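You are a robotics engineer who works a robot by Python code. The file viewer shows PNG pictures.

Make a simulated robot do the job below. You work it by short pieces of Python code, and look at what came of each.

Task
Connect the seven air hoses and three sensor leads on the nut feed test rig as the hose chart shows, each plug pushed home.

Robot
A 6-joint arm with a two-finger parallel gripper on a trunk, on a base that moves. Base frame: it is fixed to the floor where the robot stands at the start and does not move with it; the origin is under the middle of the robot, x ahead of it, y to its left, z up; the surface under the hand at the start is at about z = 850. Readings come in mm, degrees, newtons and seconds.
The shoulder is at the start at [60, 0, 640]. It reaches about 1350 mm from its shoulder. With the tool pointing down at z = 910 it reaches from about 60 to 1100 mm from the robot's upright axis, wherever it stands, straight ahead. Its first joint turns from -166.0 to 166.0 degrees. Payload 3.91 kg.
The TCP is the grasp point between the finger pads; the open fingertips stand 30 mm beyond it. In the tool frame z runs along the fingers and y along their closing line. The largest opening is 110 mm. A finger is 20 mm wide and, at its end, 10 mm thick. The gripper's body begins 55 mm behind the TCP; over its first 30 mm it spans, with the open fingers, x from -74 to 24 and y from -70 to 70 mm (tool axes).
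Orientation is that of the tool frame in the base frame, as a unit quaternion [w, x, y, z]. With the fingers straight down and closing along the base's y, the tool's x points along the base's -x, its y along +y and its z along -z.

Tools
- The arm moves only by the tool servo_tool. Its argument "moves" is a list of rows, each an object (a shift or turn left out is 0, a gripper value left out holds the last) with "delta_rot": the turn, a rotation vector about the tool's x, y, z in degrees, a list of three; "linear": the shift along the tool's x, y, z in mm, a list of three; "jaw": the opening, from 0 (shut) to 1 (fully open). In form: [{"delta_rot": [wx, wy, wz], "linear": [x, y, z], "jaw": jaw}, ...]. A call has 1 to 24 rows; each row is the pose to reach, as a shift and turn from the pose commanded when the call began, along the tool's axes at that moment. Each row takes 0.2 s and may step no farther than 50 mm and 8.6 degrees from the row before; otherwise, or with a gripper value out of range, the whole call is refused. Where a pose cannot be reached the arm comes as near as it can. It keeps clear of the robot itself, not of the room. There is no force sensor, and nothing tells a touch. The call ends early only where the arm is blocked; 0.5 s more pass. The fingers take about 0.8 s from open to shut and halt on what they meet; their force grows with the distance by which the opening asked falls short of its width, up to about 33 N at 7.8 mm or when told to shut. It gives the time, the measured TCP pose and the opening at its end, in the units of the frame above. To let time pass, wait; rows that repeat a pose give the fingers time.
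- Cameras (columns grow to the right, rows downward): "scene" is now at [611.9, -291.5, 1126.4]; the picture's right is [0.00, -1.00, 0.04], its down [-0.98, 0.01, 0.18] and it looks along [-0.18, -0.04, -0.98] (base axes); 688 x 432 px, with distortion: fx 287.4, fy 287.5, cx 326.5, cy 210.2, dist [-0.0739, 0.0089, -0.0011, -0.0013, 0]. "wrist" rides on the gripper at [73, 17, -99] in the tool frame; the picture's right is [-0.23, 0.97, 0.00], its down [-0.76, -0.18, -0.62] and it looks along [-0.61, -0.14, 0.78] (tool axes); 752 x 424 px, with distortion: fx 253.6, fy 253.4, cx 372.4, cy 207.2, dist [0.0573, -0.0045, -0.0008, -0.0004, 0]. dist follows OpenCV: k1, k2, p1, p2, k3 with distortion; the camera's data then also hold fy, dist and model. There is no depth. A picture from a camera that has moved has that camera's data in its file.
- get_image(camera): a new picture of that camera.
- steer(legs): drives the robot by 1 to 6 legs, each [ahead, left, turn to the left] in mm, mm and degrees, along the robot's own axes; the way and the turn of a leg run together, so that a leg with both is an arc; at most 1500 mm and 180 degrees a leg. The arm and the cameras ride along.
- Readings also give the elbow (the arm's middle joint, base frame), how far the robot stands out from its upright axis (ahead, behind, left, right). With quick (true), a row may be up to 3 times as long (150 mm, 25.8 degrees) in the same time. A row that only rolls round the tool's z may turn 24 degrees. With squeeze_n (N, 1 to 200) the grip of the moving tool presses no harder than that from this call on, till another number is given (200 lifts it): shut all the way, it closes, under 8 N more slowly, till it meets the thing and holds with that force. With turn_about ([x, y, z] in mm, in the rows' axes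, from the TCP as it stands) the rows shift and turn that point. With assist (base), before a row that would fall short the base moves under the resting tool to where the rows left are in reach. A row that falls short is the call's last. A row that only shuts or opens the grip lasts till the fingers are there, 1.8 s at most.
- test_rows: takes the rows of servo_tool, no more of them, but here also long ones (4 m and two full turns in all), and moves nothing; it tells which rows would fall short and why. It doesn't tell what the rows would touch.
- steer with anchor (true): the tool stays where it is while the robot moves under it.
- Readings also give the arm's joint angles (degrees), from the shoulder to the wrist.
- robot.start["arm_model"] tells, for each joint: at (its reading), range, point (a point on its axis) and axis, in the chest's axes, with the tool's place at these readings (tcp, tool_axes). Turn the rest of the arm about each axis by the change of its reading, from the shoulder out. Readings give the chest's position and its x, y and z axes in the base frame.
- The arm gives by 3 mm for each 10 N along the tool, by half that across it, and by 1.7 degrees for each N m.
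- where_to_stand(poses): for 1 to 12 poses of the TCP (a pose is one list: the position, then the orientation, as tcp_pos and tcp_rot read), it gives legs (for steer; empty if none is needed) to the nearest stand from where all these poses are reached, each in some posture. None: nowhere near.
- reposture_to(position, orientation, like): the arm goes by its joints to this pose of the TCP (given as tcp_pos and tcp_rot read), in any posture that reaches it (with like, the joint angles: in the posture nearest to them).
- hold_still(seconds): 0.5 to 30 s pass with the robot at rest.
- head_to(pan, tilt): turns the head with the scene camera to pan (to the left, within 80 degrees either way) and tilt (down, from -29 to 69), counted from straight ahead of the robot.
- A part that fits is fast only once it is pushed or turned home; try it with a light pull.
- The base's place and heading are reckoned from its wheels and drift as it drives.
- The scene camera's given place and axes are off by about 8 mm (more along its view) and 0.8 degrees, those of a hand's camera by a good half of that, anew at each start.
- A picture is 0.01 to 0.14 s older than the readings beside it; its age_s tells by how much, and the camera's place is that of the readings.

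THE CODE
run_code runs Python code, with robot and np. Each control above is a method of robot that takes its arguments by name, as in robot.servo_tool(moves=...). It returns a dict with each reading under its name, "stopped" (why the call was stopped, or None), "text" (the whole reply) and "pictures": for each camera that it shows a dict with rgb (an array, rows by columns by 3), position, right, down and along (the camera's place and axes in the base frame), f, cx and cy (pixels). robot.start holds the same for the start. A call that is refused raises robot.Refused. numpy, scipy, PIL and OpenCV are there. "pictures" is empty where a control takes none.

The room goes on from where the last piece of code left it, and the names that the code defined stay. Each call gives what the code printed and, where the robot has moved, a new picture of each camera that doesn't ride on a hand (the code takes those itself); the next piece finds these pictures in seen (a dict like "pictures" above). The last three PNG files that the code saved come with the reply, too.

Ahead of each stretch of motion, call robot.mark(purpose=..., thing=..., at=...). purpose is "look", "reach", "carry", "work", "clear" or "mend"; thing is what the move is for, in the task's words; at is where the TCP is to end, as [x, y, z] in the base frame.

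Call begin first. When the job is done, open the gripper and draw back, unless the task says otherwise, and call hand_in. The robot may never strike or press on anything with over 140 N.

Request:
begin()

```text
The code runs in /workdir/runs/start0.
time: 0.0
tcp_pos: [519.8, -287.1, 1099.0]
tcp_rot: [0.0, 0.0, 1.0, 0.0]
finger_gap: 109.9
joint angles: [32.0, -4.9, 0.0, 92.2, 0.0, 92.7, -32.0]
elbow: [56.8, 2.7, 1235.4]
robot x, y, heading: [0.3, -0.2, -0.0]
stands out: [641.0, 305.0, 305.0, 357.0]
chest position: [61.1, -0.6, 639.6]
chest axes: [[1.0, 0.0, -0.0023], [0.0, 1.0, 0.0009], [0.0023, -0.0009, 1.0]]
head pan, tilt: [-2.6, 10.4]
at 0 s; pictures: scene
```

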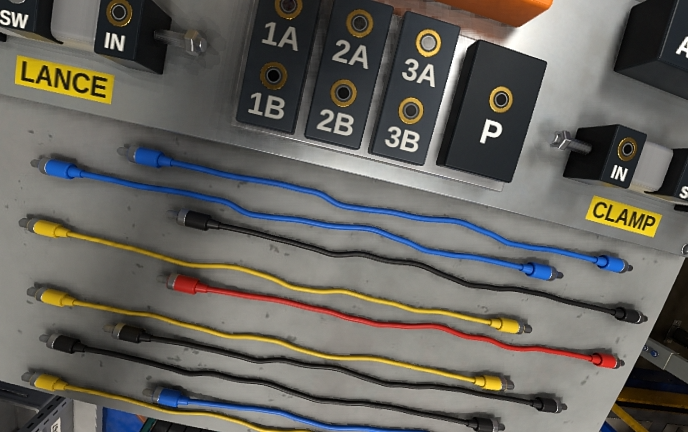

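```python
import numpy as np, cv2, json
from PIL import Image
def show(d, ind=0):
    for k,v in d.items():
        if k=='pictures':
            for c,p in v.items():
                print('pic',c,{kk:(vv if kk!='rgb' else vv.shape) for kk,vv in p.items()})
        else: print(k,':',v)
show(robot.start)
print([m for m in dir(robot) if not m.startswith('_')])
r=robot.get_image(camera='wrist'); show(r)
Image.fromarray(r['pictures']['wrist']['rgb']).resize((1504,848),Image.LANCZOS).save('w0.png')
r2=robot.get_image(camera='scene'); show(r2)
Image.fromarray(r2['pictures']['scene']['rgb']).resize((1376,864),Image.LANCZOS).save('s0.png')
```

```text
stopped : None
text : time: 0.0
tcp_pos: [519.8, -287.1, 1099.0]
tcp_rot: [0.0, 0.0, 1.0, 0.0]
finger_gap: 109.9
joint angles: [32.0, -4.9, 0.0, 92.2, 0.0, 92.7, -32.0]
elbow: [56.8, 2.7, 1235.4]
robot x, y, heading: [0.3, -0.2, -0.0]
stands out: [641.0, 305.0, 305.0, 357.0]
chest position: [61.1, -0.6, 639.6]
chest axes: [[1.0, 0.0, -0.0023], [0.0, 1.0, 0.0009], [0.0023, -0.0009, 1.0]]
head pan, tilt: [-2.6, 10.4]
time : 0.0
tcp_pos : [519.8, -287.1, 1099.0]
tcp_rot : [0.0, 0.0, 1.0, 0.0]
finger_gap : 109.9
joint angles : [32.0, -4.9, 0.0, 92.2, 0.0, 92.7, -32.0]
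elbow : [56.8, 2.7, 1235.4]
robot x, y, heading : [0.3, -0.2, -0.0]
stands out : [641.0, 305.0, 305.0, 357.0]
chest position : [61.1, -0.6, 639.6]
chest axes : [[1.0, 0.0, -0.0023], [0.0, 1.0, 0.0009], [0.0023, -0.0009, 1.0]]
head pan, tilt : [-2.6, 10.4]
pic scene {'position': array([ 611.9, -291.5, 1126.4]), 'right': array([ 0.    , -0.999 ,  0.0441]), 'down': array([-0.9835,  0.008 ,  0.1809]), 'along': array([-0.1811, -0.0434, -0.9825]), 'f': 287.4, 'cx': 326.5, 'cy': 210.2, 'fy': 287.5, 'dist': array([-0.0739,  0.0089, -0.0011, -0.0013,  0.    ]), 'model': 'radial', 'age_s': 0.033, 'rgb': (432, 688, 3)}
pic wrist {'position': array([ 445.7, -270. , 1198.2]), 'right': array([ 2.258e-01,  9.741e-01, -8.000e-04]), 'down': array([ 0.7628, -0.1764,  0.6221]), 'along': array([ 0.6058, -0.1411, -0.783 ]), 'f': 253.6, 'cx': 372.4, 'cy': 207.2, 'fy': 253.4, 'dist': array([ 0.0573, -0.0045, -0.0008, -0.0004,  0.    ]), 'model': 'radial', 'age_s': 0.038, 'rgb': (424, 752, 3)}
arm_model : {'at': [31.99, -4.94, 0.0, 92.22, 0.04, 92.65, -31.99], 'range': [[-164.0, 164.0], [-84.0, 118.0], [0.0, 0.0], [2.0, 147.0], [-164.0, 164.0], [-115.0, 115.0], [-172.0, 172.0]], 'point': [[-1.2, 0.4, -149.3], [-1.5, 0.6, 0.7], [-14.9, 8.8, 177.8], [-7.1, 3.7, 595.2], [139.2, -87.7, 650.1], [454.4, -284.7, 668.7], [454.7, -284.7, 598.7]], 'axis': [[0.0023, -0.0009, -1.0], [0.5298, 0.8481, 0.0005], [0.0, 0.0, 0.0], [0.5298, 0.8481, 0.0005], [0.847, -0.5292, 0.0499], [0.5298, 0.8481, 0.0011], [0.0037, -0.001, -1.0]], 'slides': [False, False, False, False, False, False, False], 'tcp': [455.2, -284.9, 463.7], 'tool_axes': [[-1.0, 0.0, -0.0037], [0.0, 1.0, -0.001], [0.0037, -0.001, -1.0]]}
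['Refused', 'start']
stopped : None
text : taken
taken : 
pic wrist {'position': array([ 445.7, -270. , 1198.2]), 'right': array([ 2.258e-01,  9.741e-01, -8.000e-04]), 'down': array([ 0.7628, -0.1764,  0.6221]), 'along': array([ 0.6058, -0.1411, -0.783 ]), 'f': 253.6, 'cx': 372.4, 'cy': 207.2, 'fy': 253.4, 'dist': array([ 0.0573, -0.0045, -0.0008, -0.0004,  0.    ]), 'model': 'radial', 'age_s': 0.038, 'rgb': (424, 752, 3)}
stopped : None
text : taken
taken : 
pic scene {'position': array([ 611.9, -291.5, 1126.4]), 'right': array([ 0.    , -0.999 ,  0.0441]), 'down': array([-0.9835,  0.008 ,  0.1809]), 'along': array([-0.1811, -0.0434, -0.9825]), 'f': 287.4, 'cx': 326.5, 'cy': 210.2, 'fy': 287.5, 'dist': array([-0.0739,  0.0089, -0.0011, -0.0013,  0.    ]), 'model': 'radial', 'age_s': 0.033, 'rgb': (432, 688, 3)}
at 0 s; pictures: w0.png, s0.png
```

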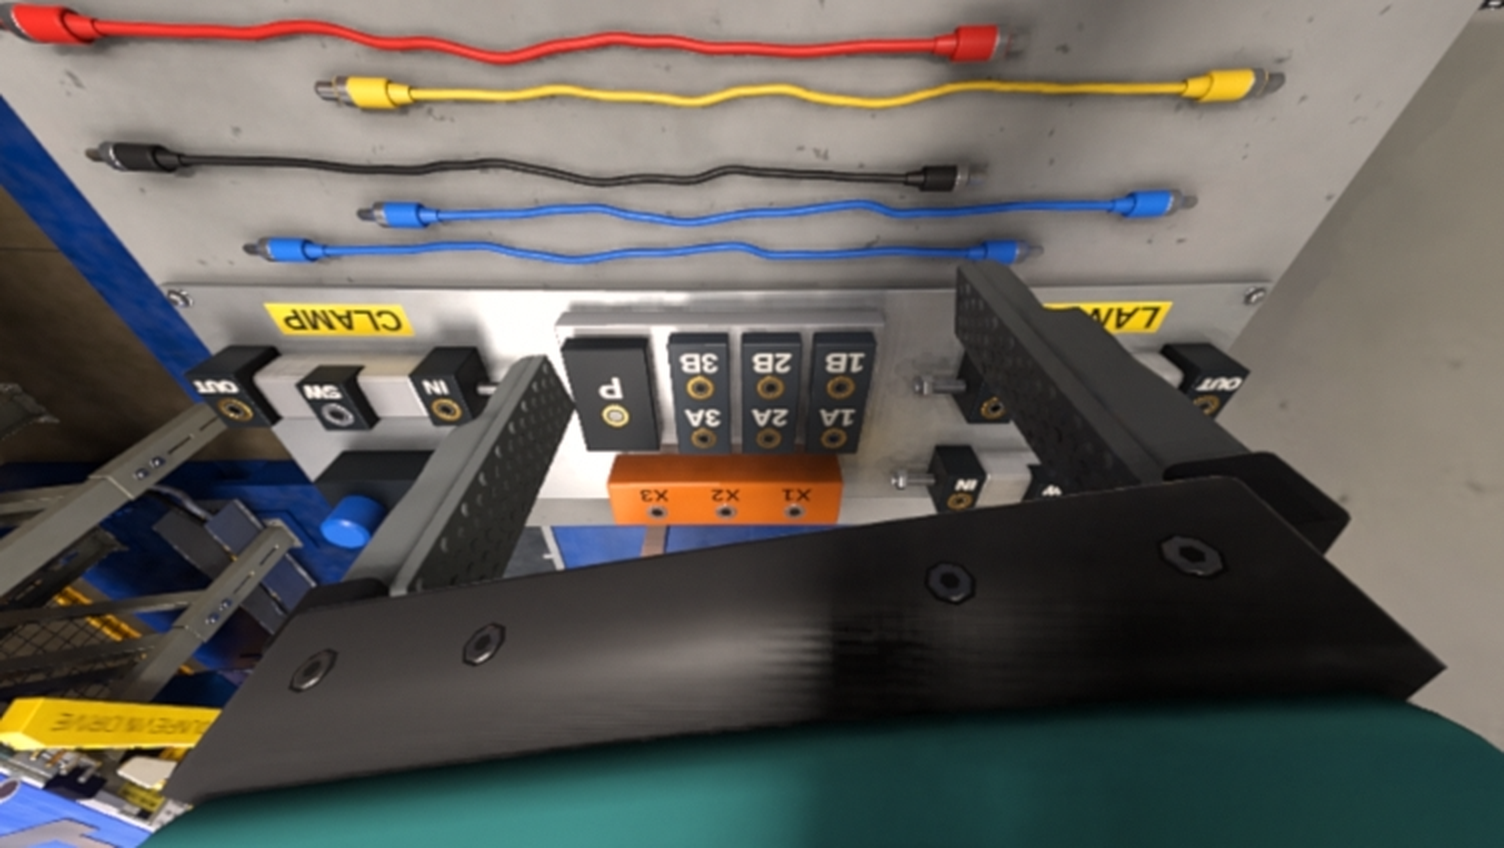

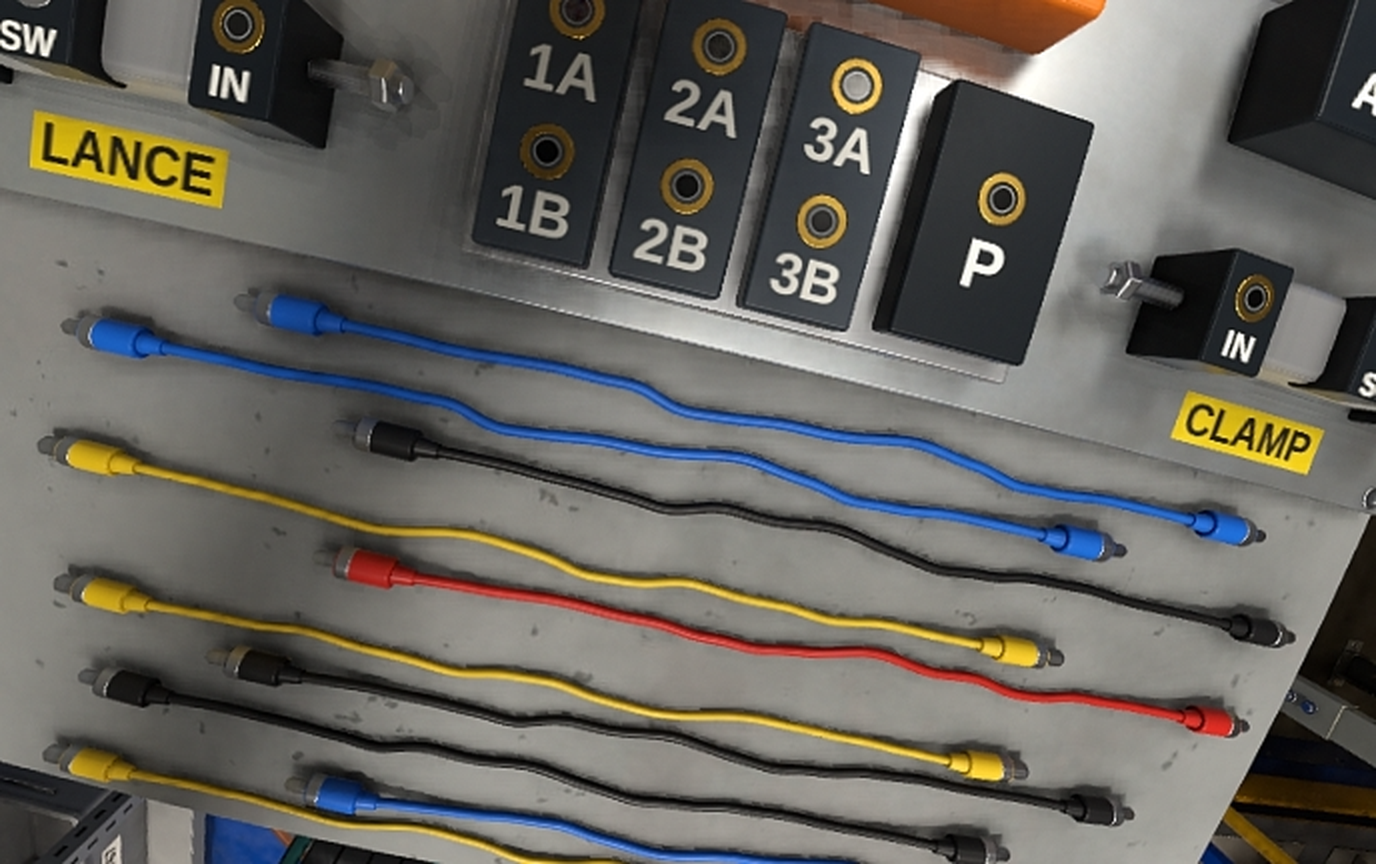

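```python
robot.mark(purpose='look', thing='hose chart', at=[519.8,-287.1,1099.0])
r=robot.head_to(pan=0, tilt=-29); show(r)
P={}
def grab(cam,name,scale=2):
    p=robot.get_image(camera=cam)['pictures'][cam]
    P[name]=p
    im=Image.fromarray(p['rgb']); im.resize((int(im.width*scale),int(im.height*scale)),Image.LANCZOS).save(name+'.png')
    return p
P['s0']=r2['pictures']['scene']; P['w0']=robot.start['pictures']['wrist']
p=grab('scene','s1')
```

```text
stopped : None
text : time: 1.4
tcp_pos: [519.9, -287.0, 1098.8]
tcp_rot: [0.0, 0.0, 1.0, 0.001]
finger_gap: 109.9
joint angles: [32.0, -4.9, 0.0, 92.2, 0.0, 92.7, -32.0]
elbow: [55.4, 3.0, 1234.0]
robot x, y, heading: [0.3, -0.2, -0.0]
stands out: [684.0, 305.0, 305.0, 357.0]
chest position: [61.1, -0.6, 639.6]
chest axes: [[1.0, 0.0, -0.0023], [0.0, 1.0, 0.0009], [0.0023, -0.0009, 1.0]]
head pan, tilt: [0.1, -28.7]
time : 1.4
tcp_pos : [519.9, -287.0, 1098.8]
tcp_rot : [0.0, 0.0, 1.0, 0.001]
finger_gap : 109.9
joint angles : [32.0, -4.9, 0.0, 92.2, 0.0, 92.7, -32.0]
elbow : [55.4, 3.0, 1234.0]
robot x, y, heading : [0.3, -0.2, -0.0]
stands out : [684.0, 305.0, 305.0, 357.0]
chest position : [61.1, -0.6, 639.6]
chest axes : [[1.0, 0.0, -0.0023], [0.0, 1.0, 0.0009], [0.0023, -0.0009, 1.0]]
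head pan, tilt : [0.1, -28.7]
at 1 s; pictures: scene, s1.png
```

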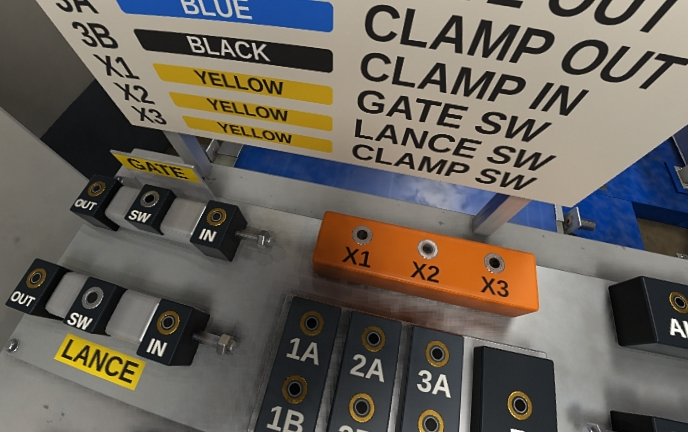

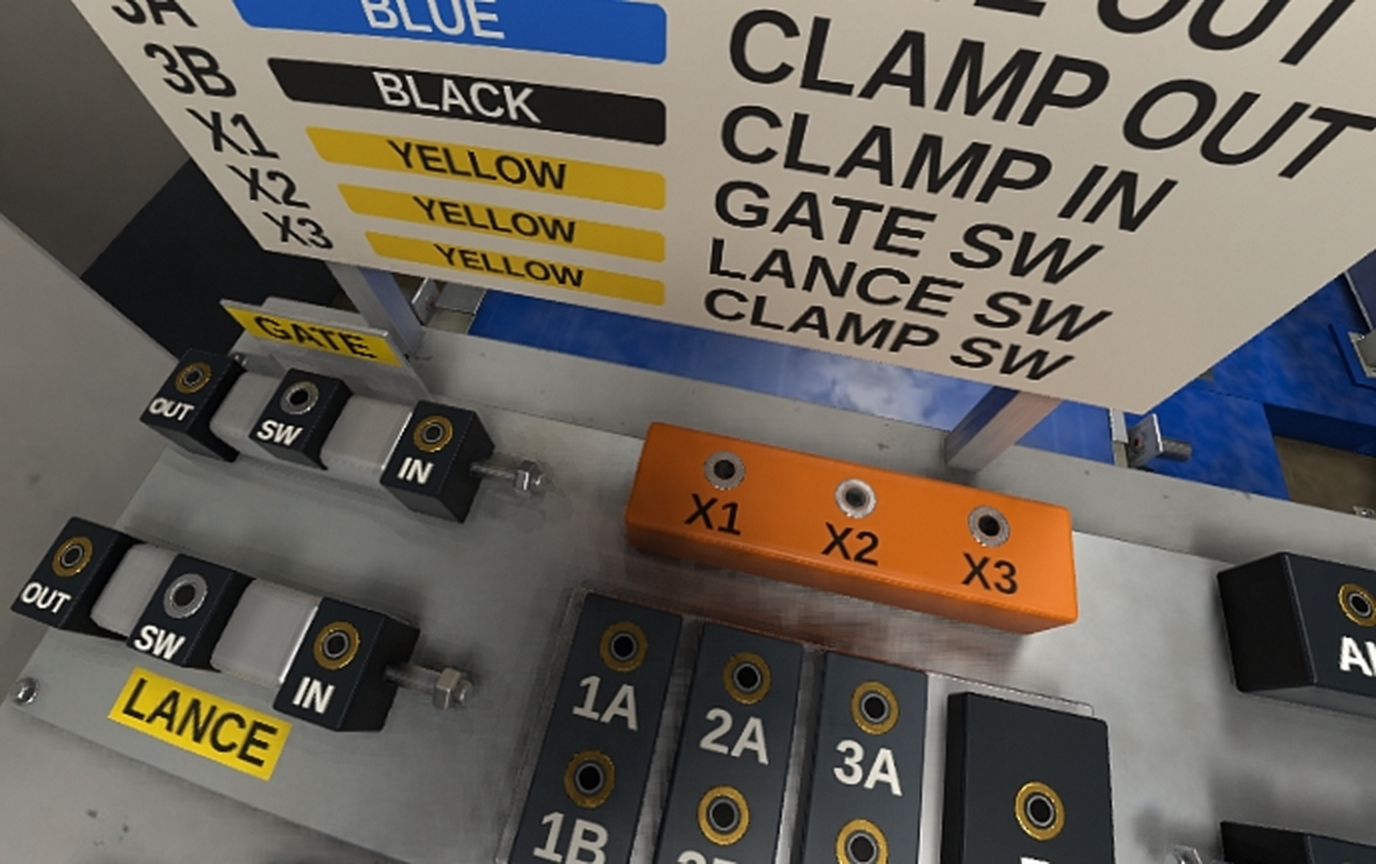

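```python
for n in ['s0','s1']:
    print({k:v for k,v in P[n].items() if k!='rgb'})
p=grab('wrist','w1')
print({k:v for k,v in p.items() if k!='rgb'})
import inspect
for m in ['servo_tool','test_rows','head_to','steer','mark','reposture_to']:
    try:
        f=getattr(robot,m); print(m, f, f.__doc__)
    except Exception as e: print(m,e)
```

```text
{'position': array([ 611.9, -291.5, 1126.4]), 'right': array([ 0.    , -0.999 ,  0.0441]), 'down': array([-0.9835,  0.008 ,  0.1809]), 'along': array([-0.1811, -0.0434, -0.9825]), 'f': 287.4, 'cx': 326.5, 'cy': 210.2, 'fy': 287.5, 'dist': array([-0.0739,  0.0089, -0.0011, -0.0013,  0.    ]), 'model': 'radial', 'age_s': 0.033}
{'position': array([ 675.8, -286.8, 1153. ]), 'right': array([-1.0e-04, -1.0e+00, -2.7e-03]), 'down': array([-0.878 ,  0.0014, -0.4787]), 'along': array([ 0.4787,  0.0023, -0.878 ]), 'f': 287.4, 'cx': 326.5, 'cy': 210.2, 'fy': 287.5, 'dist': array([-0.0739,  0.0089, -0.0011, -0.0013,  0.    ]), 'model': 'radial', 'age_s': 0.017}
{'position': array([ 445.9, -270.1, 1198. ]), 'right': array([ 2.259e-01,  9.741e-01, -2.000e-04]), 'down': array([ 0.7635, -0.1769,  0.6212]), 'along': array([ 0.605 , -0.1405, -0.7837]), 'f': 253.6, 'cx': 372.4, 'cy': 207.2, 'fy': 253.4, 'dist': array([ 0.0573, -0.0045, -0.0008, -0.0004,  0.    ]), 'model': 'radial', 'age_s': 0.021}
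servo_tool <function Robot.__getattr__.<locals>.call at 0x7f1f02950f40> None
test_rows <function Robot.__getattr__.<locals>.call at 0x7f1f02950d60> None
head_to <function Robot.__getattr__.<locals>.call at 0x7f1f02950f40> None
steer <function Robot.__getattr__.<locals>.call at 0x7f1f02950d60> None
mark <function Robot.__getattr__.<locals>.call at 0x7f1f02950f40> None
reposture_to <function Robot.__getattr__.<locals>.call at 0x7f1f02950d60> None
at 1 s; pictures: w1.png
```

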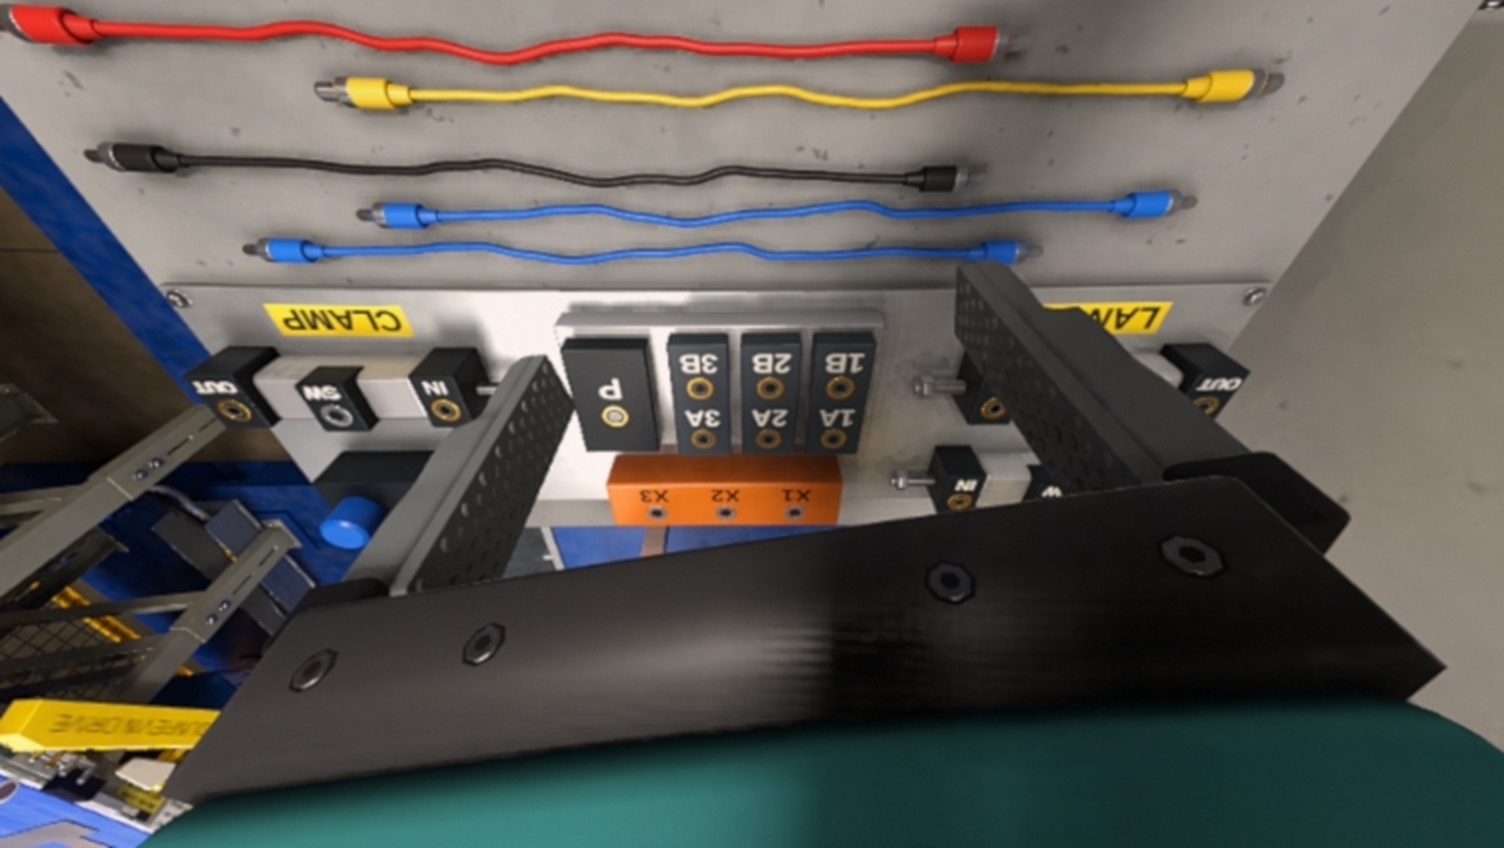

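```python
from scipy.spatial.transform import Rotation as Rot
def Kd(p):
    return np.array([[p['f'],0,p['cx']],[0,p['fy'],p['cy']],[0,0,1.]]), np.array(p['dist'],float)
def Rcam(p):
    M=np.array([p['right'],p['down'],p['along']],float).T
    U,S,Vt=np.linalg.svd(M); return U@Vt
def undist(p,uv):
    K,d=Kd(p)
    uv=np.array(uv,float).reshape(-1,1,2)
    return cv2.undistortPointsIter(uv,K,d,None,None,(cv2.TERM_CRITERIA_COUNT|cv2.TERM_CRITERIA_EPS,50,1e-9)).reshape(-1,2)
def ray(p,uv):
    n=undist(p,uv)[0]; v=Rcam(p)@np.array([n[0],n[1],1.]); return np.array(p['position'],float), v/np.linalg.norm(v)
def proj(p,X):
    X=np.array(X,float).reshape(-1,3); c=(X-p['position'])@Rcam(p)
    x=c[:,0]/c[:,2]; y=c[:,1]/c[:,2]; k1,k2,p1,p2,k3=p['dist']; r2=x*x+y*y
    f=1+k1*r2+k2*r2**2+k3*r2**3
    xd=x*f+2*p1*x*y+p2*(r2+2*x*x); yd=y*f+p1*(r2+2*y*y)+2*p2*x*y
    return np.stack([xd*p['f']+p['cx'],yd*p['fy']+p['cy']],1)
def onz(p,uv,z):
    o,v=ray(p,uv); return o+v*(z-o[2])/v[2]
def tri(obs):
    A=np.zeros((3,3));b=np.zeros(3)
    for p,uv in obs:
        o,v=ray(p,uv); M=np.eye(3)-np.outer(v,v); A+=M;b+=M@o
    X=np.linalg.solve(A,b)
    return X,[float(np.linalg.norm(proj(p,X)[0]-uv)) for p,uv in obs]
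h=lambda u,v:np.array([(u+0.5)/2-0.5,(v+0.5)/2-0.5])
np.set_printoptions(precision=1,suppress=True,linewidth=160)
ob={'1A':[('s0',577,10),('s1',622,647),('w0',833,438)],
'2A':[('s0',719,46),('s1',746,678),('w0',768,438)],
'3A':[('s0',856,86),('s1',873,707),('w0',703,438)],
'1B':[('s0',547,151),('s1',589,778),('w0',840,386)],
'2B':[('s0',687,186),('s1',722,815),('w0',769,386)],
'3B':[('s0',821,221),('w0',700,386)],
'P':[('s0',1001,198),('s1',1039,810),('w0',615,415)],
'LIN':[('s0',238,24),('s1',336,645),('w0',994,407)],
'CIN':[('s0',1254,297),('w0',446,409)],
'X1':[('s1',724,469),('w0',794,512)],'X2':[('s1',855,497),('w0',725,512)],'X3':[('s1',989,526),('w0',657,512)],
'GIN':[('s1',432,433),('w0',959,501)],'LOUT':[('s1',71,555),('w0',1207,404)],
'redL':[('s0',372,568),('w0',978,44)],'redR':[('s0',1215,721),('w0',58,24)],'b1L':[('s0',298,313),('w0',1003,251)],'b1R':[('s0',1224,527),('w0',290,250)]}
for k,o in ob.items():
    X,e=tri([(P[n],h(u,v)) for n,u,v in o]); print(k,X,np.array(e))
```

```text
1A [ 709.  -270.4  911. ] [13.4  6.5  5.6]
2A [ 696.2 -318.3  915.1] [14.2  6.6  6.4]
3A [ 684.1 -365.1  918.1] [14.2  6.2  6.8]
1B [ 662.9 -259.2  908.7] [11.7  7.8  5.6]
2B [ 650.7 -307.9  911.8] [12.3  7.6  6.2]
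3B [ 647.  -358.3  898.6] [11.   5.7]
P [ 647.8 -418.8  921.3] [14.2  7.1  7.5]
LIN [ 709.6 -150.3  903.9] [11.7  6.4  3.7]
CIN [ 618.6 -530.9  918.7] [15.7  7.4]
X1 [ 782.5 -312.   909.9] [7.2 3.9]
X2 [ 765.3 -368.2  915.5] [8.1 4.1]
X3 [ 748.6 -421.9  920.6] [9.3 4.6]
GIN [ 809.3 -170.   898.1] [4.1 2.6]
LOUT [742.1  -2.  897.1] [2.2 1.7]
redL [ 491.  -160.4  862. ] [4.5 4.3]
redR [ 394.8 -601.3  882.9] [13.3 13.8]
b1L [ 615.1 -129.7  846.4] [3.8 2.6]
b1R [ 507.4 -583.8  880. ] [12.2  8.6]
at 1 s; pictures: none, as the robot has not moved
```

```python
from scipy.spatial.transform import Slerp
def q2R(q): return Rot.from_quat([q[1],q[2],q[3],q[0]]).as_matrix()
def R2q(R):
    q=Rot.from_matrix(R).as_quat(); return [float(q[3]),float(q[0]),float(q[1]),float(q[2])]
def ang(R1,R2): return np.degrees(Rot.from_matrix(R1.T@R2).magnitude())
def rv(v): return Rot.from_rotvec(np.radians(v)).as_matrix()
class St: pass
S=St(); S.p=np.array([519.9,-287.0,1098.9]); S.R=q2R([0,0,1,0]); S.last=r; S.jaw=1.0
LOG=[]
def rows_of(poses,p0=None,R0=None):
    p0=S.p if p0 is None else p0; R0=S.R if R0 is None else R0
    rows=[]
    for p,R,j in poses:
        row={'linear':[float(x) for x in R0.T@(np.array(p)-p0)],'delta_rot':[float(x) for x in np.degrees(Rot.from_matrix(R0.T@R).as_rotvec())]}
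        if j is not None: row['jaw']=float(np.clip(j,0,1))
        rows.append(row)
    return rows
def send(poses,quiet=False,**kw):
    out=None
    for i in range(0,len(poses),24):
        ch=poses[i:i+24]
        out=robot.servo_tool(moves=rows_of(ch),**kw)
        S.p=np.array(ch[-1][0],float); S.R=np.array(ch[-1][1]); S.last=out
        for c in ch:
            if c[2] is not None: S.jaw=c[2]
        pm=np.array(out['tcp_pos']); Rm=q2R(out['tcp_rot'])
        LOG.append((S.p.copy(),S.R.copy(),out))
        if not quiet or out['stopped']:
            print('t',out['time'],'tcp',pm,'err',pm-S.p,'ang %.2f'%ang(Rm,S.R),'gap',out['finger_gap'],'J',out['joint angles'],'stopped',out['stopped'])
        if out['stopped']:
            print(out['text']); break
    return out
def line(p1,R1,p0=None,R0=None,jaw=None,step=45,astep=8,n=None):
    p0=S.p if p0 is None else p0; R0=S.R if R0 is None else R0
    p1=np.array(p1,float)
    if n is None: n=int(max(1,np.ceil(np.linalg.norm(p1-p0)/step),np.ceil(ang(R0,R1)/astep)))
    w=Rot.from_matrix(R0.T@R1).as_rotvec()
    return [(p0+(p1-p0)*(i/n),R0@Rot.from_rotvec(w*i/n).as_matrix(),jaw) for i in range(1,n+1)]
def grab(cam,name,scale=2,save=True):
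    p=robot.get_image(camera=cam)['pictures'][cam]
    p['tcp']=np.array(S.last['tcp_pos']); p['R']=q2R(S.last['tcp_rot']); p['head']=S.last['head pan, tilt']; p['cam']=cam; p['J']=S.last['joint angles']; p['gap']=S.last['finger_gap']
    P[name]=p
    if save:
        im=Image.fromarray(p['rgb']); im.resize((int(im.width*scale),int(im.height*scale)),Image.LANCZOS).save(name+'.png')
    return p
for n,src,cam in [('s0',robot.start,'scene'),('w0',robot.start,'wrist'),('s1',r,'scene'),('w1',r,'wrist')]:
    P[n]['tcp']=np.array(src['tcp_pos']); P[n]['R']=q2R(src['tcp_rot']); P[n]['head']=src['head pan, tilt']; P[n]['cam']=cam; P[n]['J']=src['joint angles']; P[n]['gap']=109.9
R1=rv([0,-32,0])@S.R
print(R1[:,2])
robot.mark(purpose='look', thing='hose chart', at=[470,-280,1150])
o=send(line([470,-280,1150],R1))
print(o['text']); print(o['pictures'].keys())
p=grab('scene','s2'); print({k:v for k,v in p.items() if k!='rgb'})
p=grab('wrist','w2')
```

```text
[ 0.5  0.  -0.8]
t 2.8 tcp [ 470.3 -278.7 1150.7] err [0.3 1.3 0.7] ang 0.05 gap 109.9 J [42.9, -17.0, 0.0, 100.7, 22.3, 72.9, -45.1] stopped None
time: 2.8
tcp_pos: [470.3, -278.7, 1150.7]
tcp_rot: [0.276, 0.0, 0.961, 0.0]
finger_gap: 109.9
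joint angles: [42.9, -17.0, 0.0, 100.7, 22.3, 72.9, -45.1]
elbow: [-35.7, 87.7, 1218.7]
joints allow a turn about the tool's z of: [210.0, -120.0]
robot x, y, heading: [0.3, -0.2, -0.0]
stands out: [570.0, 305.0, 305.0, 349.0]
chest position: [60.6, -0.3, 639.7]
chest axes: [[1.0, 0.0, -0.0015], [0.0, 1.0, 0.0004], [0.0015, -0.0004, 1.0]]
head pan, tilt: [0.1, -28.7]
dict_keys([])
{'position': array([ 573.7, -279.2, 1279.2]), 'right': array([ 0., -1., -0.]), 'down': array([-0.5,  0. , -0.9]), 'along': array([ 0.9,  0. , -0.5]), 'f': 287.4, 'cx': 326.5, 'cy': 210.2, 'fy': 287.5, 'dist': array([-0.1,  0. , -0. , -0. ,  0. ]), 'model': 'radial', 'age_s': 0.044, 'tcp': array([ 470.3, -278.7, 1150.7]), 'R': array([[-0.8,  0. ,  0.5],
       [ 0. ,  1. ,  0. ],
       [-0.5,  0. , -0.8]]), 'head': [0.1, -28.7], 'cam': 'scene', 'J': [42.9, -17.0, 0.0, 100.7, 22.3, 72.9, -45.1], 'gap': 109.9}
at 3 s; pictures: scene, s2.png, w2.png
```

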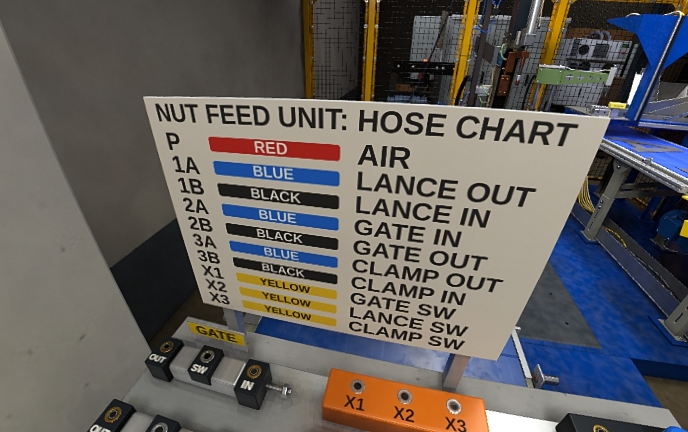

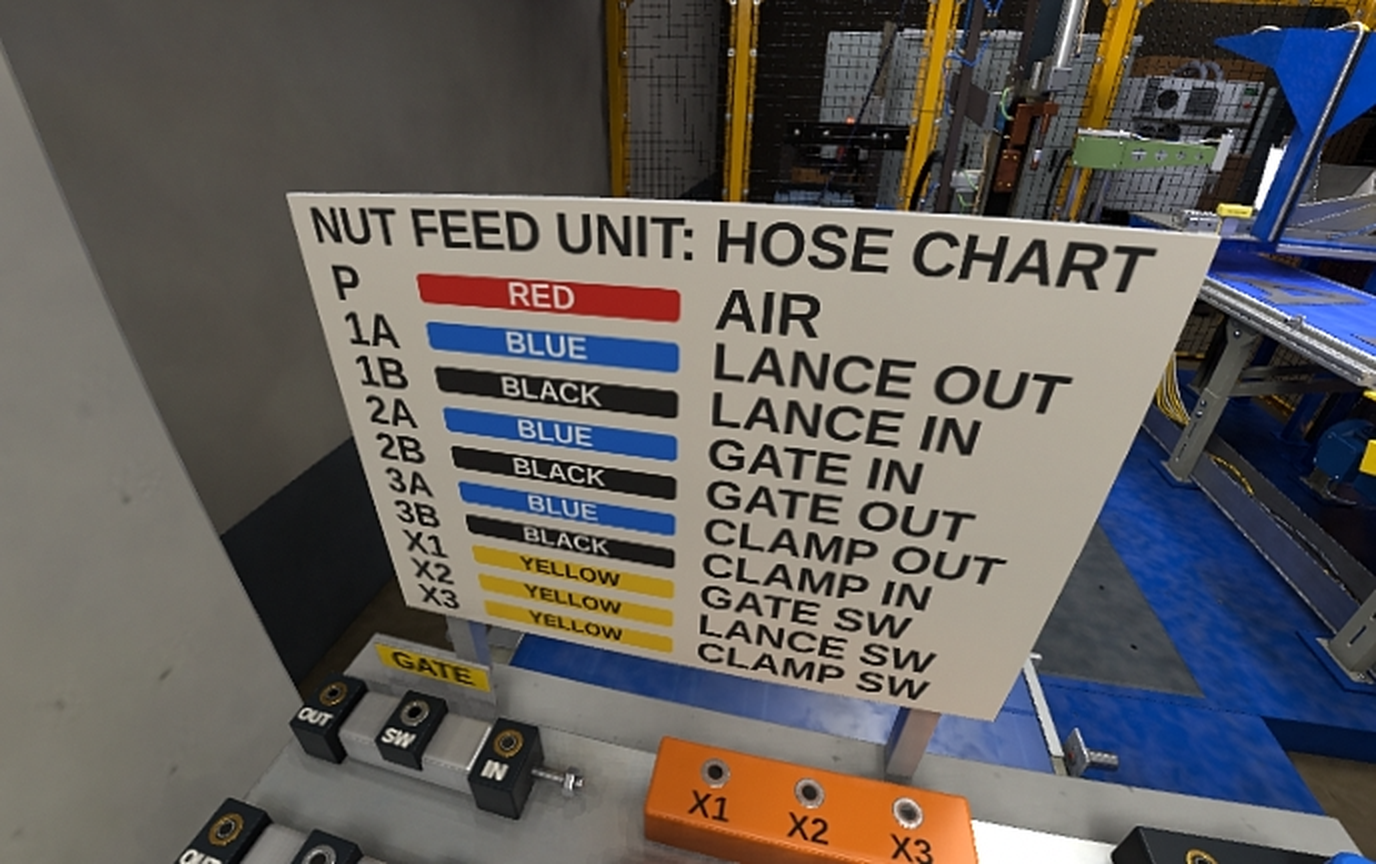

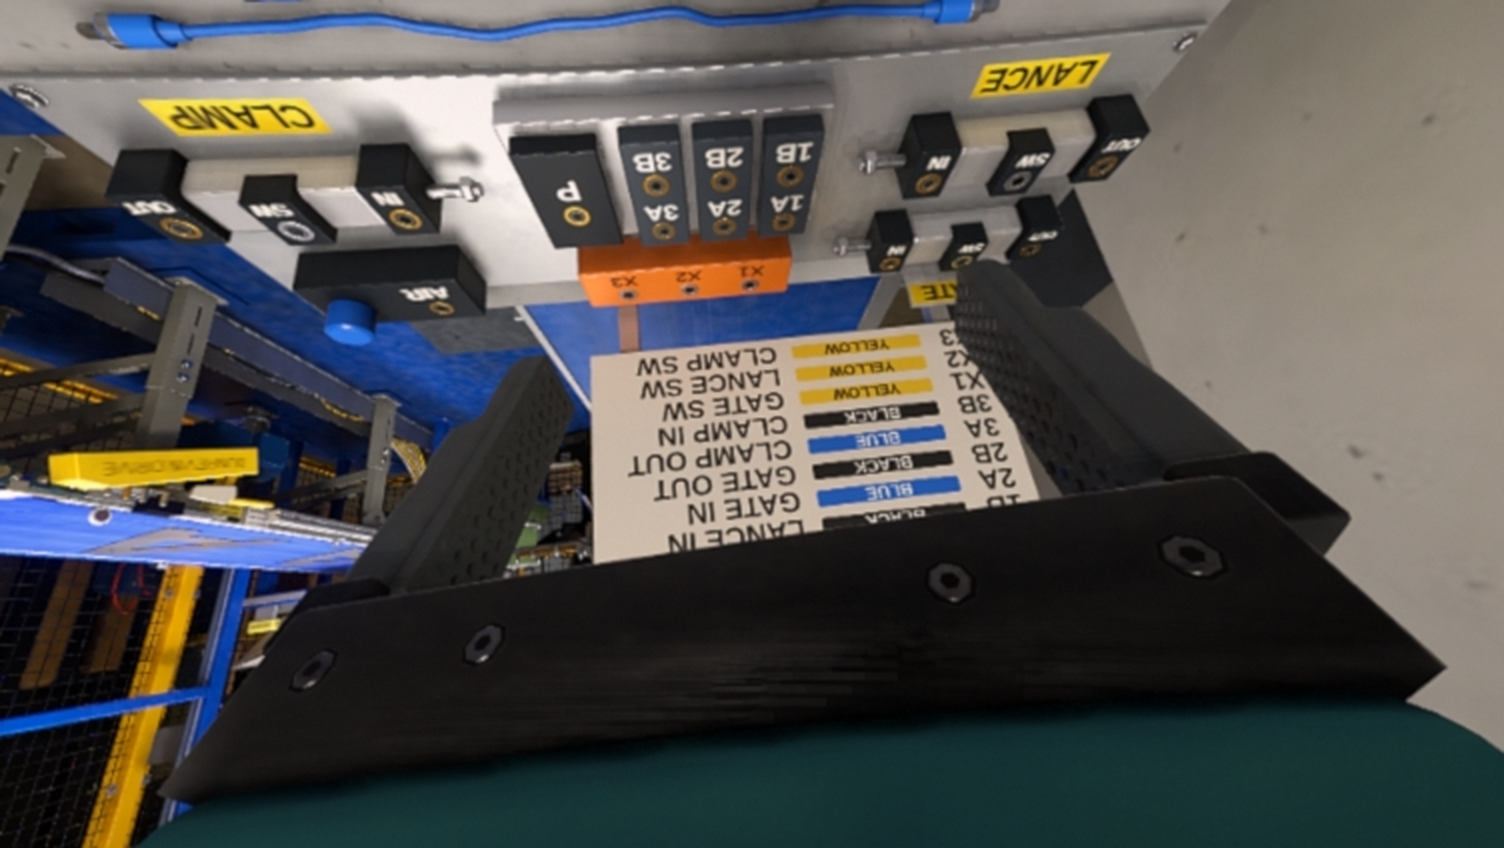

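```python
np.set_printoptions(precision=2,suppress=True,linewidth=160)
robot.mark(purpose='look', thing='hoses and rig', at=[470,-280,1150])
def head(pan,tilt):
    o=robot.head_to(pan=pan,tilt=tilt); S.last=o; LOG.append((S.p.copy(),S.R.copy(),o))
    print('head',o['head pan, tilt'],'stands',o['stands out'],'tcp',o['tcp_pos'],o['stopped']); return o
head(0,10)
p=grab('scene','s3'); print(p['R'].T@(p['position']-p['tcp']))
head(0,35)
p=grab('scene','s4'); print(p['R'].T@(p['position']-p['tcp']))
```

```text
head [0.1, 9.9] stands [544.0, 305.0, 305.0, 350.0] tcp [469.5, -279.2, 1150.3] None
[-93.24  -0.2  -26.81]
head [0.1, 29.9] stands [518.0, 305.0, 305.0, 350.0] tcp [469.5, -279.3, 1150.3] None
[-57.34  -0.2  -30.53]
at 5 s; pictures: scene, s3.png, s4.png
```

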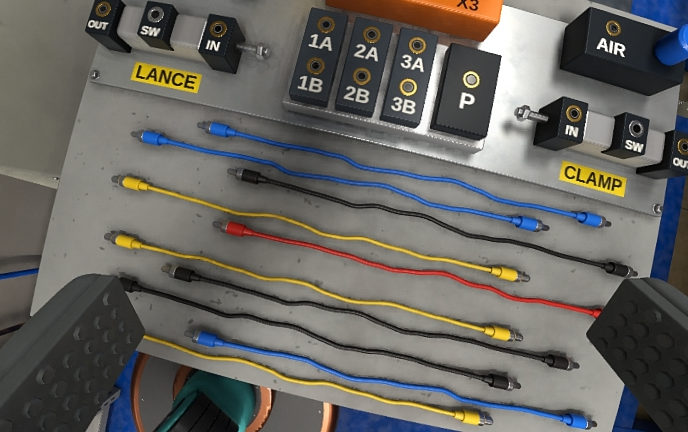

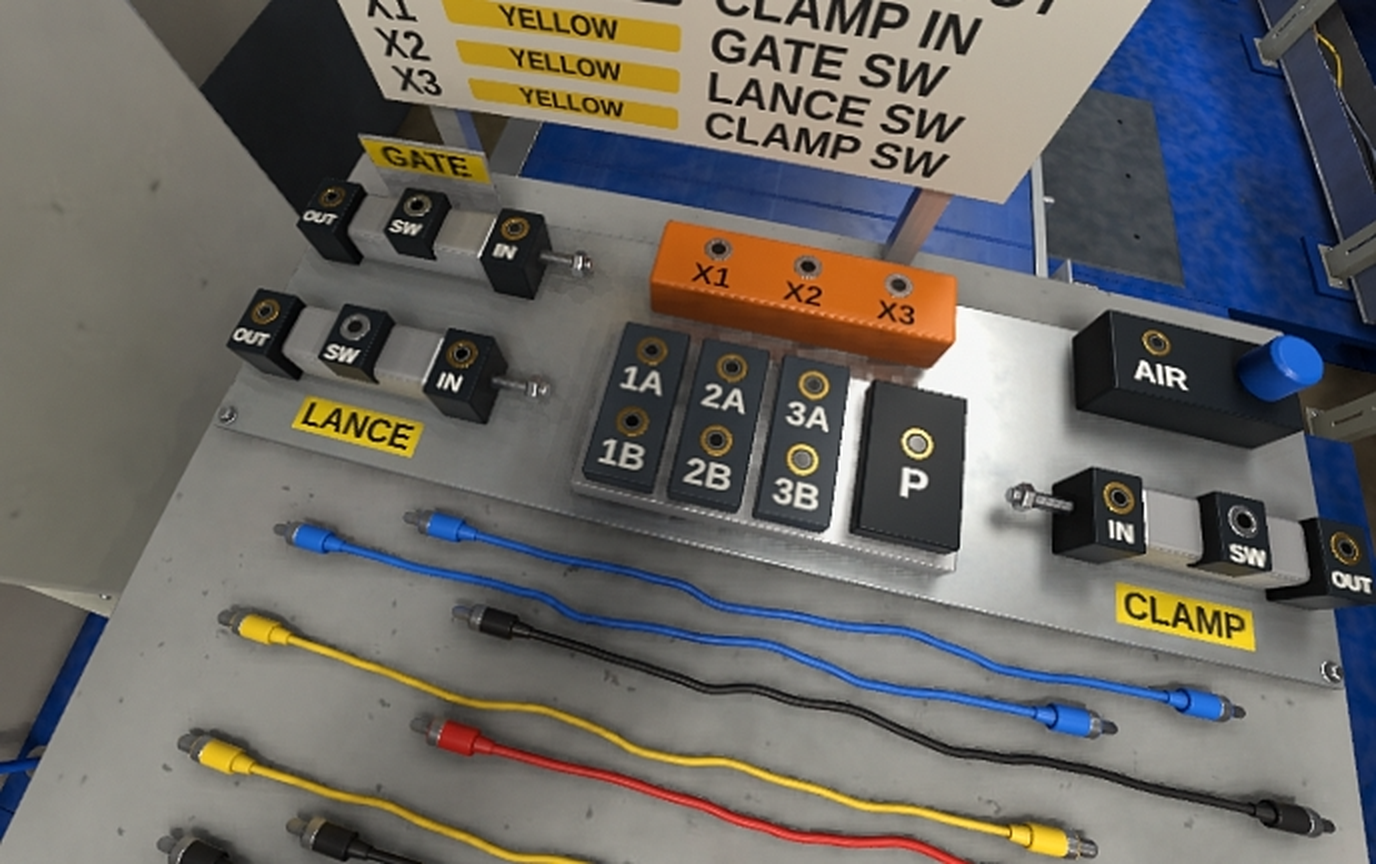

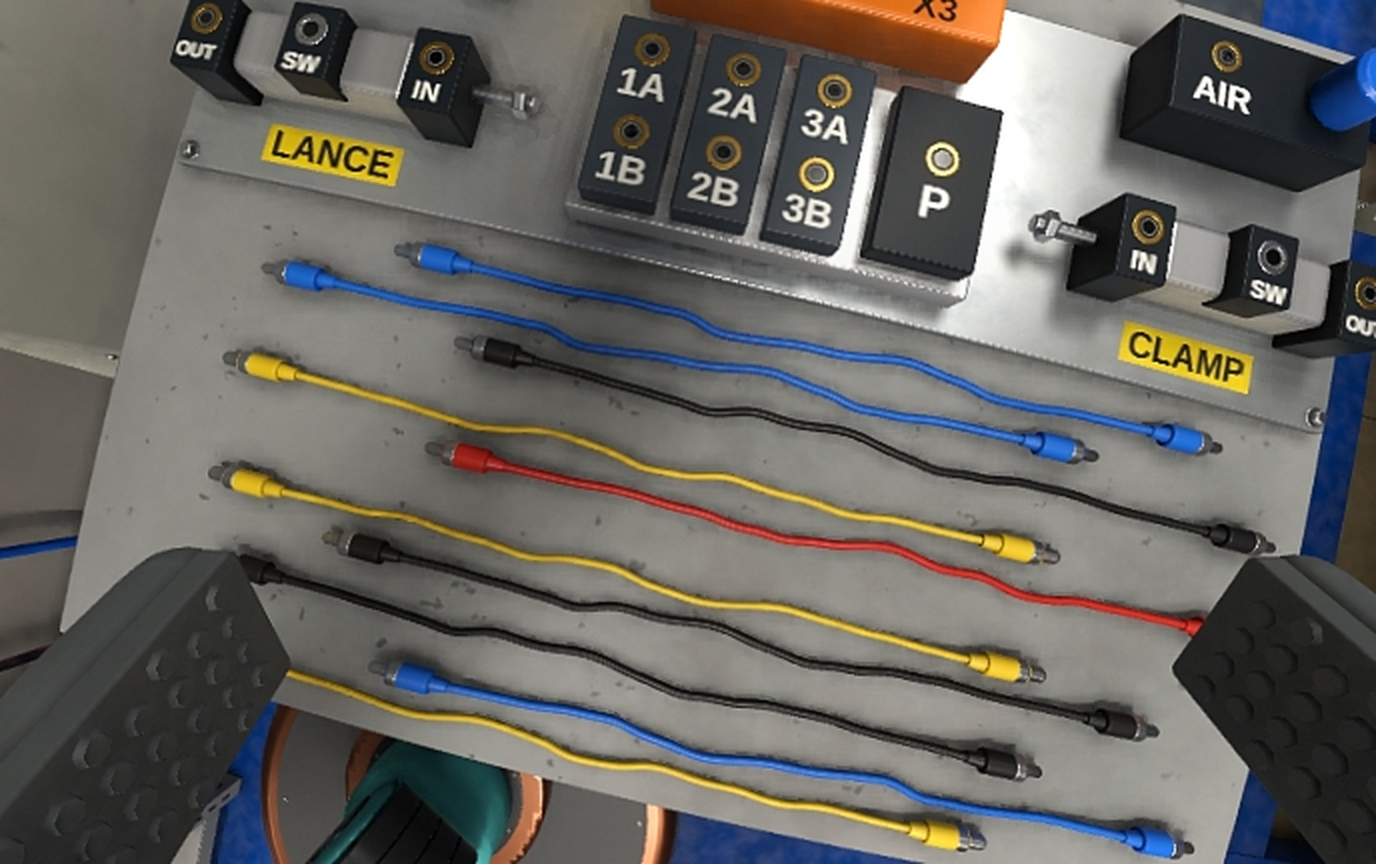

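```python
print(S.last['text'])
from scipy.optimize import least_squares
ob={'1A':[('s0',577,10),('s1',622,647),('w0',833,438),('w2',783,221),('s3',651,350),('s4',652,49)],
'2A':[('s0',719,46),('s1',746,678),('w0',768,438),('w2',724,226),('s3',731,367),('s4',743,69)],
'3A':[('s0',856,86),('s1',873,707),('w0',703,438),('w2',664,231),('s3',813,384),('s4',834,90)],
'1B':[('s0',547,151),('s1',589,778),('w0',840,386),('w2',790,175),('s3',632,421),('s4',631,131)],
'2B':[('s0',687,186),('s1',722,815),('w0',769,386),('w2',723,180),('s3',716,440),('s4',723,152)],
'3B':[('s0',821,221),('w0',700,386),('w2',656,185),('s3',801,459),('s4',816,174)],
'P':[('s0',1001,198),('s1',1039,810),('w0',615,415),('w2',577,215),('s3',917,442),('s4',942,159)],
'LIN':[('s0',238,24),('s1',336,645),('w0',994,407),('w2',928,183),('s3',461,353),('s4',436,57),('s2',0,0)],
'LSW':[('s1',184,595),('w2',1018,180),('s3',355,325),('s4',310,28)],
'LOUT':[('s1',71,555),('w0',1207,404),('w2',1104,165),('s3',265,311),('s4',206,17),('s2',226,829)],
'CIN':[('s0',1254,297),('w0',446,409),('w2',405,218),('s3',1118,497),('s4',1149,226)],
'CSW':[('w0',337,414),('w2',294,230),('s3',1243,520),('s4',1273,257)],
'COUT':[('w0',235,409),('w2',182,228),('s3',1345,548),('s4',1369,292)],
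'X1':[('s1',724,469),('w0',794,512),('w2',751,285),('s2',715,772),('s3',718,248)],
'X2':[('s1',855,497),('w0',725,512),('w2',689,289),('s2',808,792),('s3',807,266)],
'X3':[('s1',989,526),('w0',657,512),('w2',628,295),('s2',906,813),('s3',898,285)],
'GIN':[('s1',432,433),('w0',959,501),('w2',890,263),('s2',508,742),('s3',515,228)],
'GSW':[('s1',299,397),('w2',964,261),('s2',414,711),('s3',417,205)],
'GOUT':[('s1',193,376),('w2',1030,249),('s2',335,692),('s3',331,196)],
'AIR':[('s1',1358,604),('w2',441,308),('s3',1156,342),('s4',1226,56)],
'scrL':[('s1',26,691),('w0',1254,296),('w2',1187,42),('s3',227,414),('s4',190,149)],
'scrR':[('w0',179,297),('w2',29,97),('s3',1331,671),('s4',1315,417)],
'redL':[('s0',372,568),('w0',978,44),('s3',457,738),('s4',471,457)],'redR':[('s0',1215,721),('w0',58,24)],
'b1L':[('s0',298,313),('w0',1003,251),('w2',957,10),('s3',446,527),('s4',437,259)],'b1R':[('s0',1224,527),('w0',290,250),('w2',144,31),('s3',1203,704),('s4',1184,438)]}
ob['LIN']=ob['LIN'][:-1]
OBS={k:[(n,h(u,v)) for n,u,v in o] for k,o in ob.items()}
CAL={'scene':np.zeros(6),'wrist':np.zeros(6)}
def cal(p,c=None):
    c=CAL[p['cam']] if c is None else c
    q=dict(p); R=Rcam(p)
    q['position']=np.array(p['position'])+R@c[:3]; R2=R@rv(c[3:])
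    q['right'],q['down'],q['along']=R2.T
    return q
def BA(OBS,sig=0.4,posesig=(0.5,0.05),verbose=True):
    keys=list(OBS); names=sorted({n for o in OBS.values() for n,_ in o})
    X0=np.array([tri([(cal(P[n]),uv) for n,uv in OBS[k]])[0] for k in keys])
    per={n:([i for i,k in enumerate(keys) for m,_ in OBS[k] if m==n],np.array([uv for k in keys for m,uv in OBS[k] if m==n])) for n in names}
    def res(x,split=False):
        cs={'scene':x[:6],'wrist':x[6:12]}; d=x[12:12+6*len(names)].reshape(-1,6); X=x[12+6*len(names):].reshape(-1,3)
        out=[]
        for j,n in enumerate(names):
            q=cal(P[n],cs[P[n]['cam']]+d[j]); idx,uv=per[n]
            out.append(((proj(q,X[idx])-uv)/sig).ravel())
        if split: return out
        out+= [x[:3]/10,x[3:6]/0.8,x[6:9]/5,x[9:12]/0.5,(d[:,:3]/posesig[0]).ravel(),(d[:,3:]/posesig[1]).ravel()]
        return np.concatenate(out)
    x0=np.concatenate([CAL['scene'],CAL['wrist'],np.zeros(6*len(names)),X0.ravel()])
    s=least_squares(res,x0,loss='soft_l1',f_scale=2)
    x=s.x; cov=np.linalg.inv(s.jac.T@s.jac); sd=np.sqrt(np.diag(cov))
    X=x[12+6*len(names):].reshape(-1,3); sX=sd[12+6*len(names):].reshape(-1,3)
    if verbose:
        print('scene',x[:6],sd[:6]); print('wrist',x[6:12],sd[6:12])
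        for j,(n,o) in enumerate(zip(names,res(x,True))): print(n,'rms %.2f'%(np.sqrt(np.mean(o**2))*sig),x[12+6*j:18+6*j])
    return {'scene':x[:6],'wrist':x[6:12]},{k:X[i] for i,k in enumerate(keys)},{k:sX[i] for i,k in enumerate(keys)},{n:x[12+6*j:18+6*j] for j,n in enumerate(names)}
c,X,sX,dP=BA(OBS,posesig=(0.5,0.1))
for k in X: print(k,X[k],sX[k])
```

```text
time: 5.5
tcp_pos: [469.5, -279.3, 1150.3]
tcp_rot: [0.276, 0.0, 0.961, 0.0]
finger_gap: 109.9
joint angles: [43.0, -17.0, 0.0, 100.8, 22.4, 73.0, -45.2]
elbow: [-35.7, 87.7, 1218.7]
robot x, y, heading: [0.3, -0.2, -0.0]
stands out: [518.0, 305.0, 305.0, 350.0]
chest position: [60.2, -0.1, 639.8]
chest axes: [[1.0, 0.0, -0.0014], [0.0, 1.0, 0.0004], [0.0014, -0.0004, 1.0]]
head pan, tilt: [0.1, 29.9]
cut short: leg 1
scene [-8.22 -2.43 16.22 -0.37 -0.81 -0.49] [4.56 0.87 0.88 0.21 0.12 0.11]
wrist [-1.36  0.58  6.15  0.31  0.15 -0.22] [4.37 1.48 1.2  0.24 0.14 0.14]
s0 rms 0.56 [-0.26  0.03 -0.04 -0.02 -0.03  0.04]
s1 rms 0.18 [ 0.07  0.05  0.49 -0.02  0.03  0.07]
s2 rms 0.25 [ 0.17 -0.26 -0.54 -0.03  0.   -0.  ]
s3 rms 0.32 [ 0.05  0.19  0.05  0.03 -0.01 -0.04]
s4 rms 0.22 [-0.06 -0.02  0.06  0.04 -0.   -0.07]
w0 rms 0.45 [ 0.1   0.2  -0.48  0.02 -0.06  0.05]
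w2 rms 0.39 [-0.12 -0.19  0.55 -0.01  0.06 -0.06]
1A [ 713.29 -263.19  897.28] [1.65 4.6  1.65]
2A [ 702.04 -311.91  897.76] [1.62 4.59 1.62]
3A [ 690.96 -360.58  897.82] [1.6  4.59 1.61]
1B [ 666.63 -252.51  897.05] [1.53 4.59 1.54]
2B [ 655.24 -301.34  897.28] [1.51 4.58 1.51]
3B [ 643.92 -349.8   898.11] [1.53 4.59 1.61]
P [ 654.31 -417.79  898.23] [1.53 4.6  1.54]
LIN [ 710.87 -145.38  896.95] [1.68 4.66 1.68]
LSW [727.42 -75.21 902.05] [1.77 4.73 1.8 ]
LOUT [743.7   -4.24 894.62] [1.91 4.83 1.95]
CIN [ 621.65 -532.78  899.09] [1.56 4.71 1.64]
CSW [ 606.27 -602.76  904.52] [1.64 4.96 1.98]
COUT [ 589.79 -668.31  901.12] [1.66 5.15 2.04]
X1 [ 790.54 -306.54  898.15] [1.99 4.61 2.03]
X2 [ 777.63 -365.16  897.23] [1.93 4.62 1.98]
X3 [ 762.92 -422.81  899.07] [1.87 4.64 1.9 ]
GIN [ 809.27 -167.5   895.7 ] [2.11 4.68 2.09]
GSW [827.   -96.25 899.7 ] [2.26 4.78 2.23]
GOUT [842.84 -27.19 894.1 ] [2.4  4.89 2.33]
AIR [ 724.02 -589.58  898.87] [1.82 4.79 1.86]
scrL [684.9   32.35 856.02] [1.88 4.91 2.02]
scrR [ 521.55 -678.15  862.29] [1.59 5.17 2.23]
redL [ 492.8  -159.11  859.58] [1.44 4.68 1.95]
redR [ 393.16 -603.16  864.65] [1.63 4.96 2.36]
b1L [ 610.62 -135.42  857.48] [1.63 4.69 1.86]
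b1R [ 507.82 -584.68  862.12] [1.5  4.82 1.92]
at 5 s; pictures: none, as the robot has not moved
```

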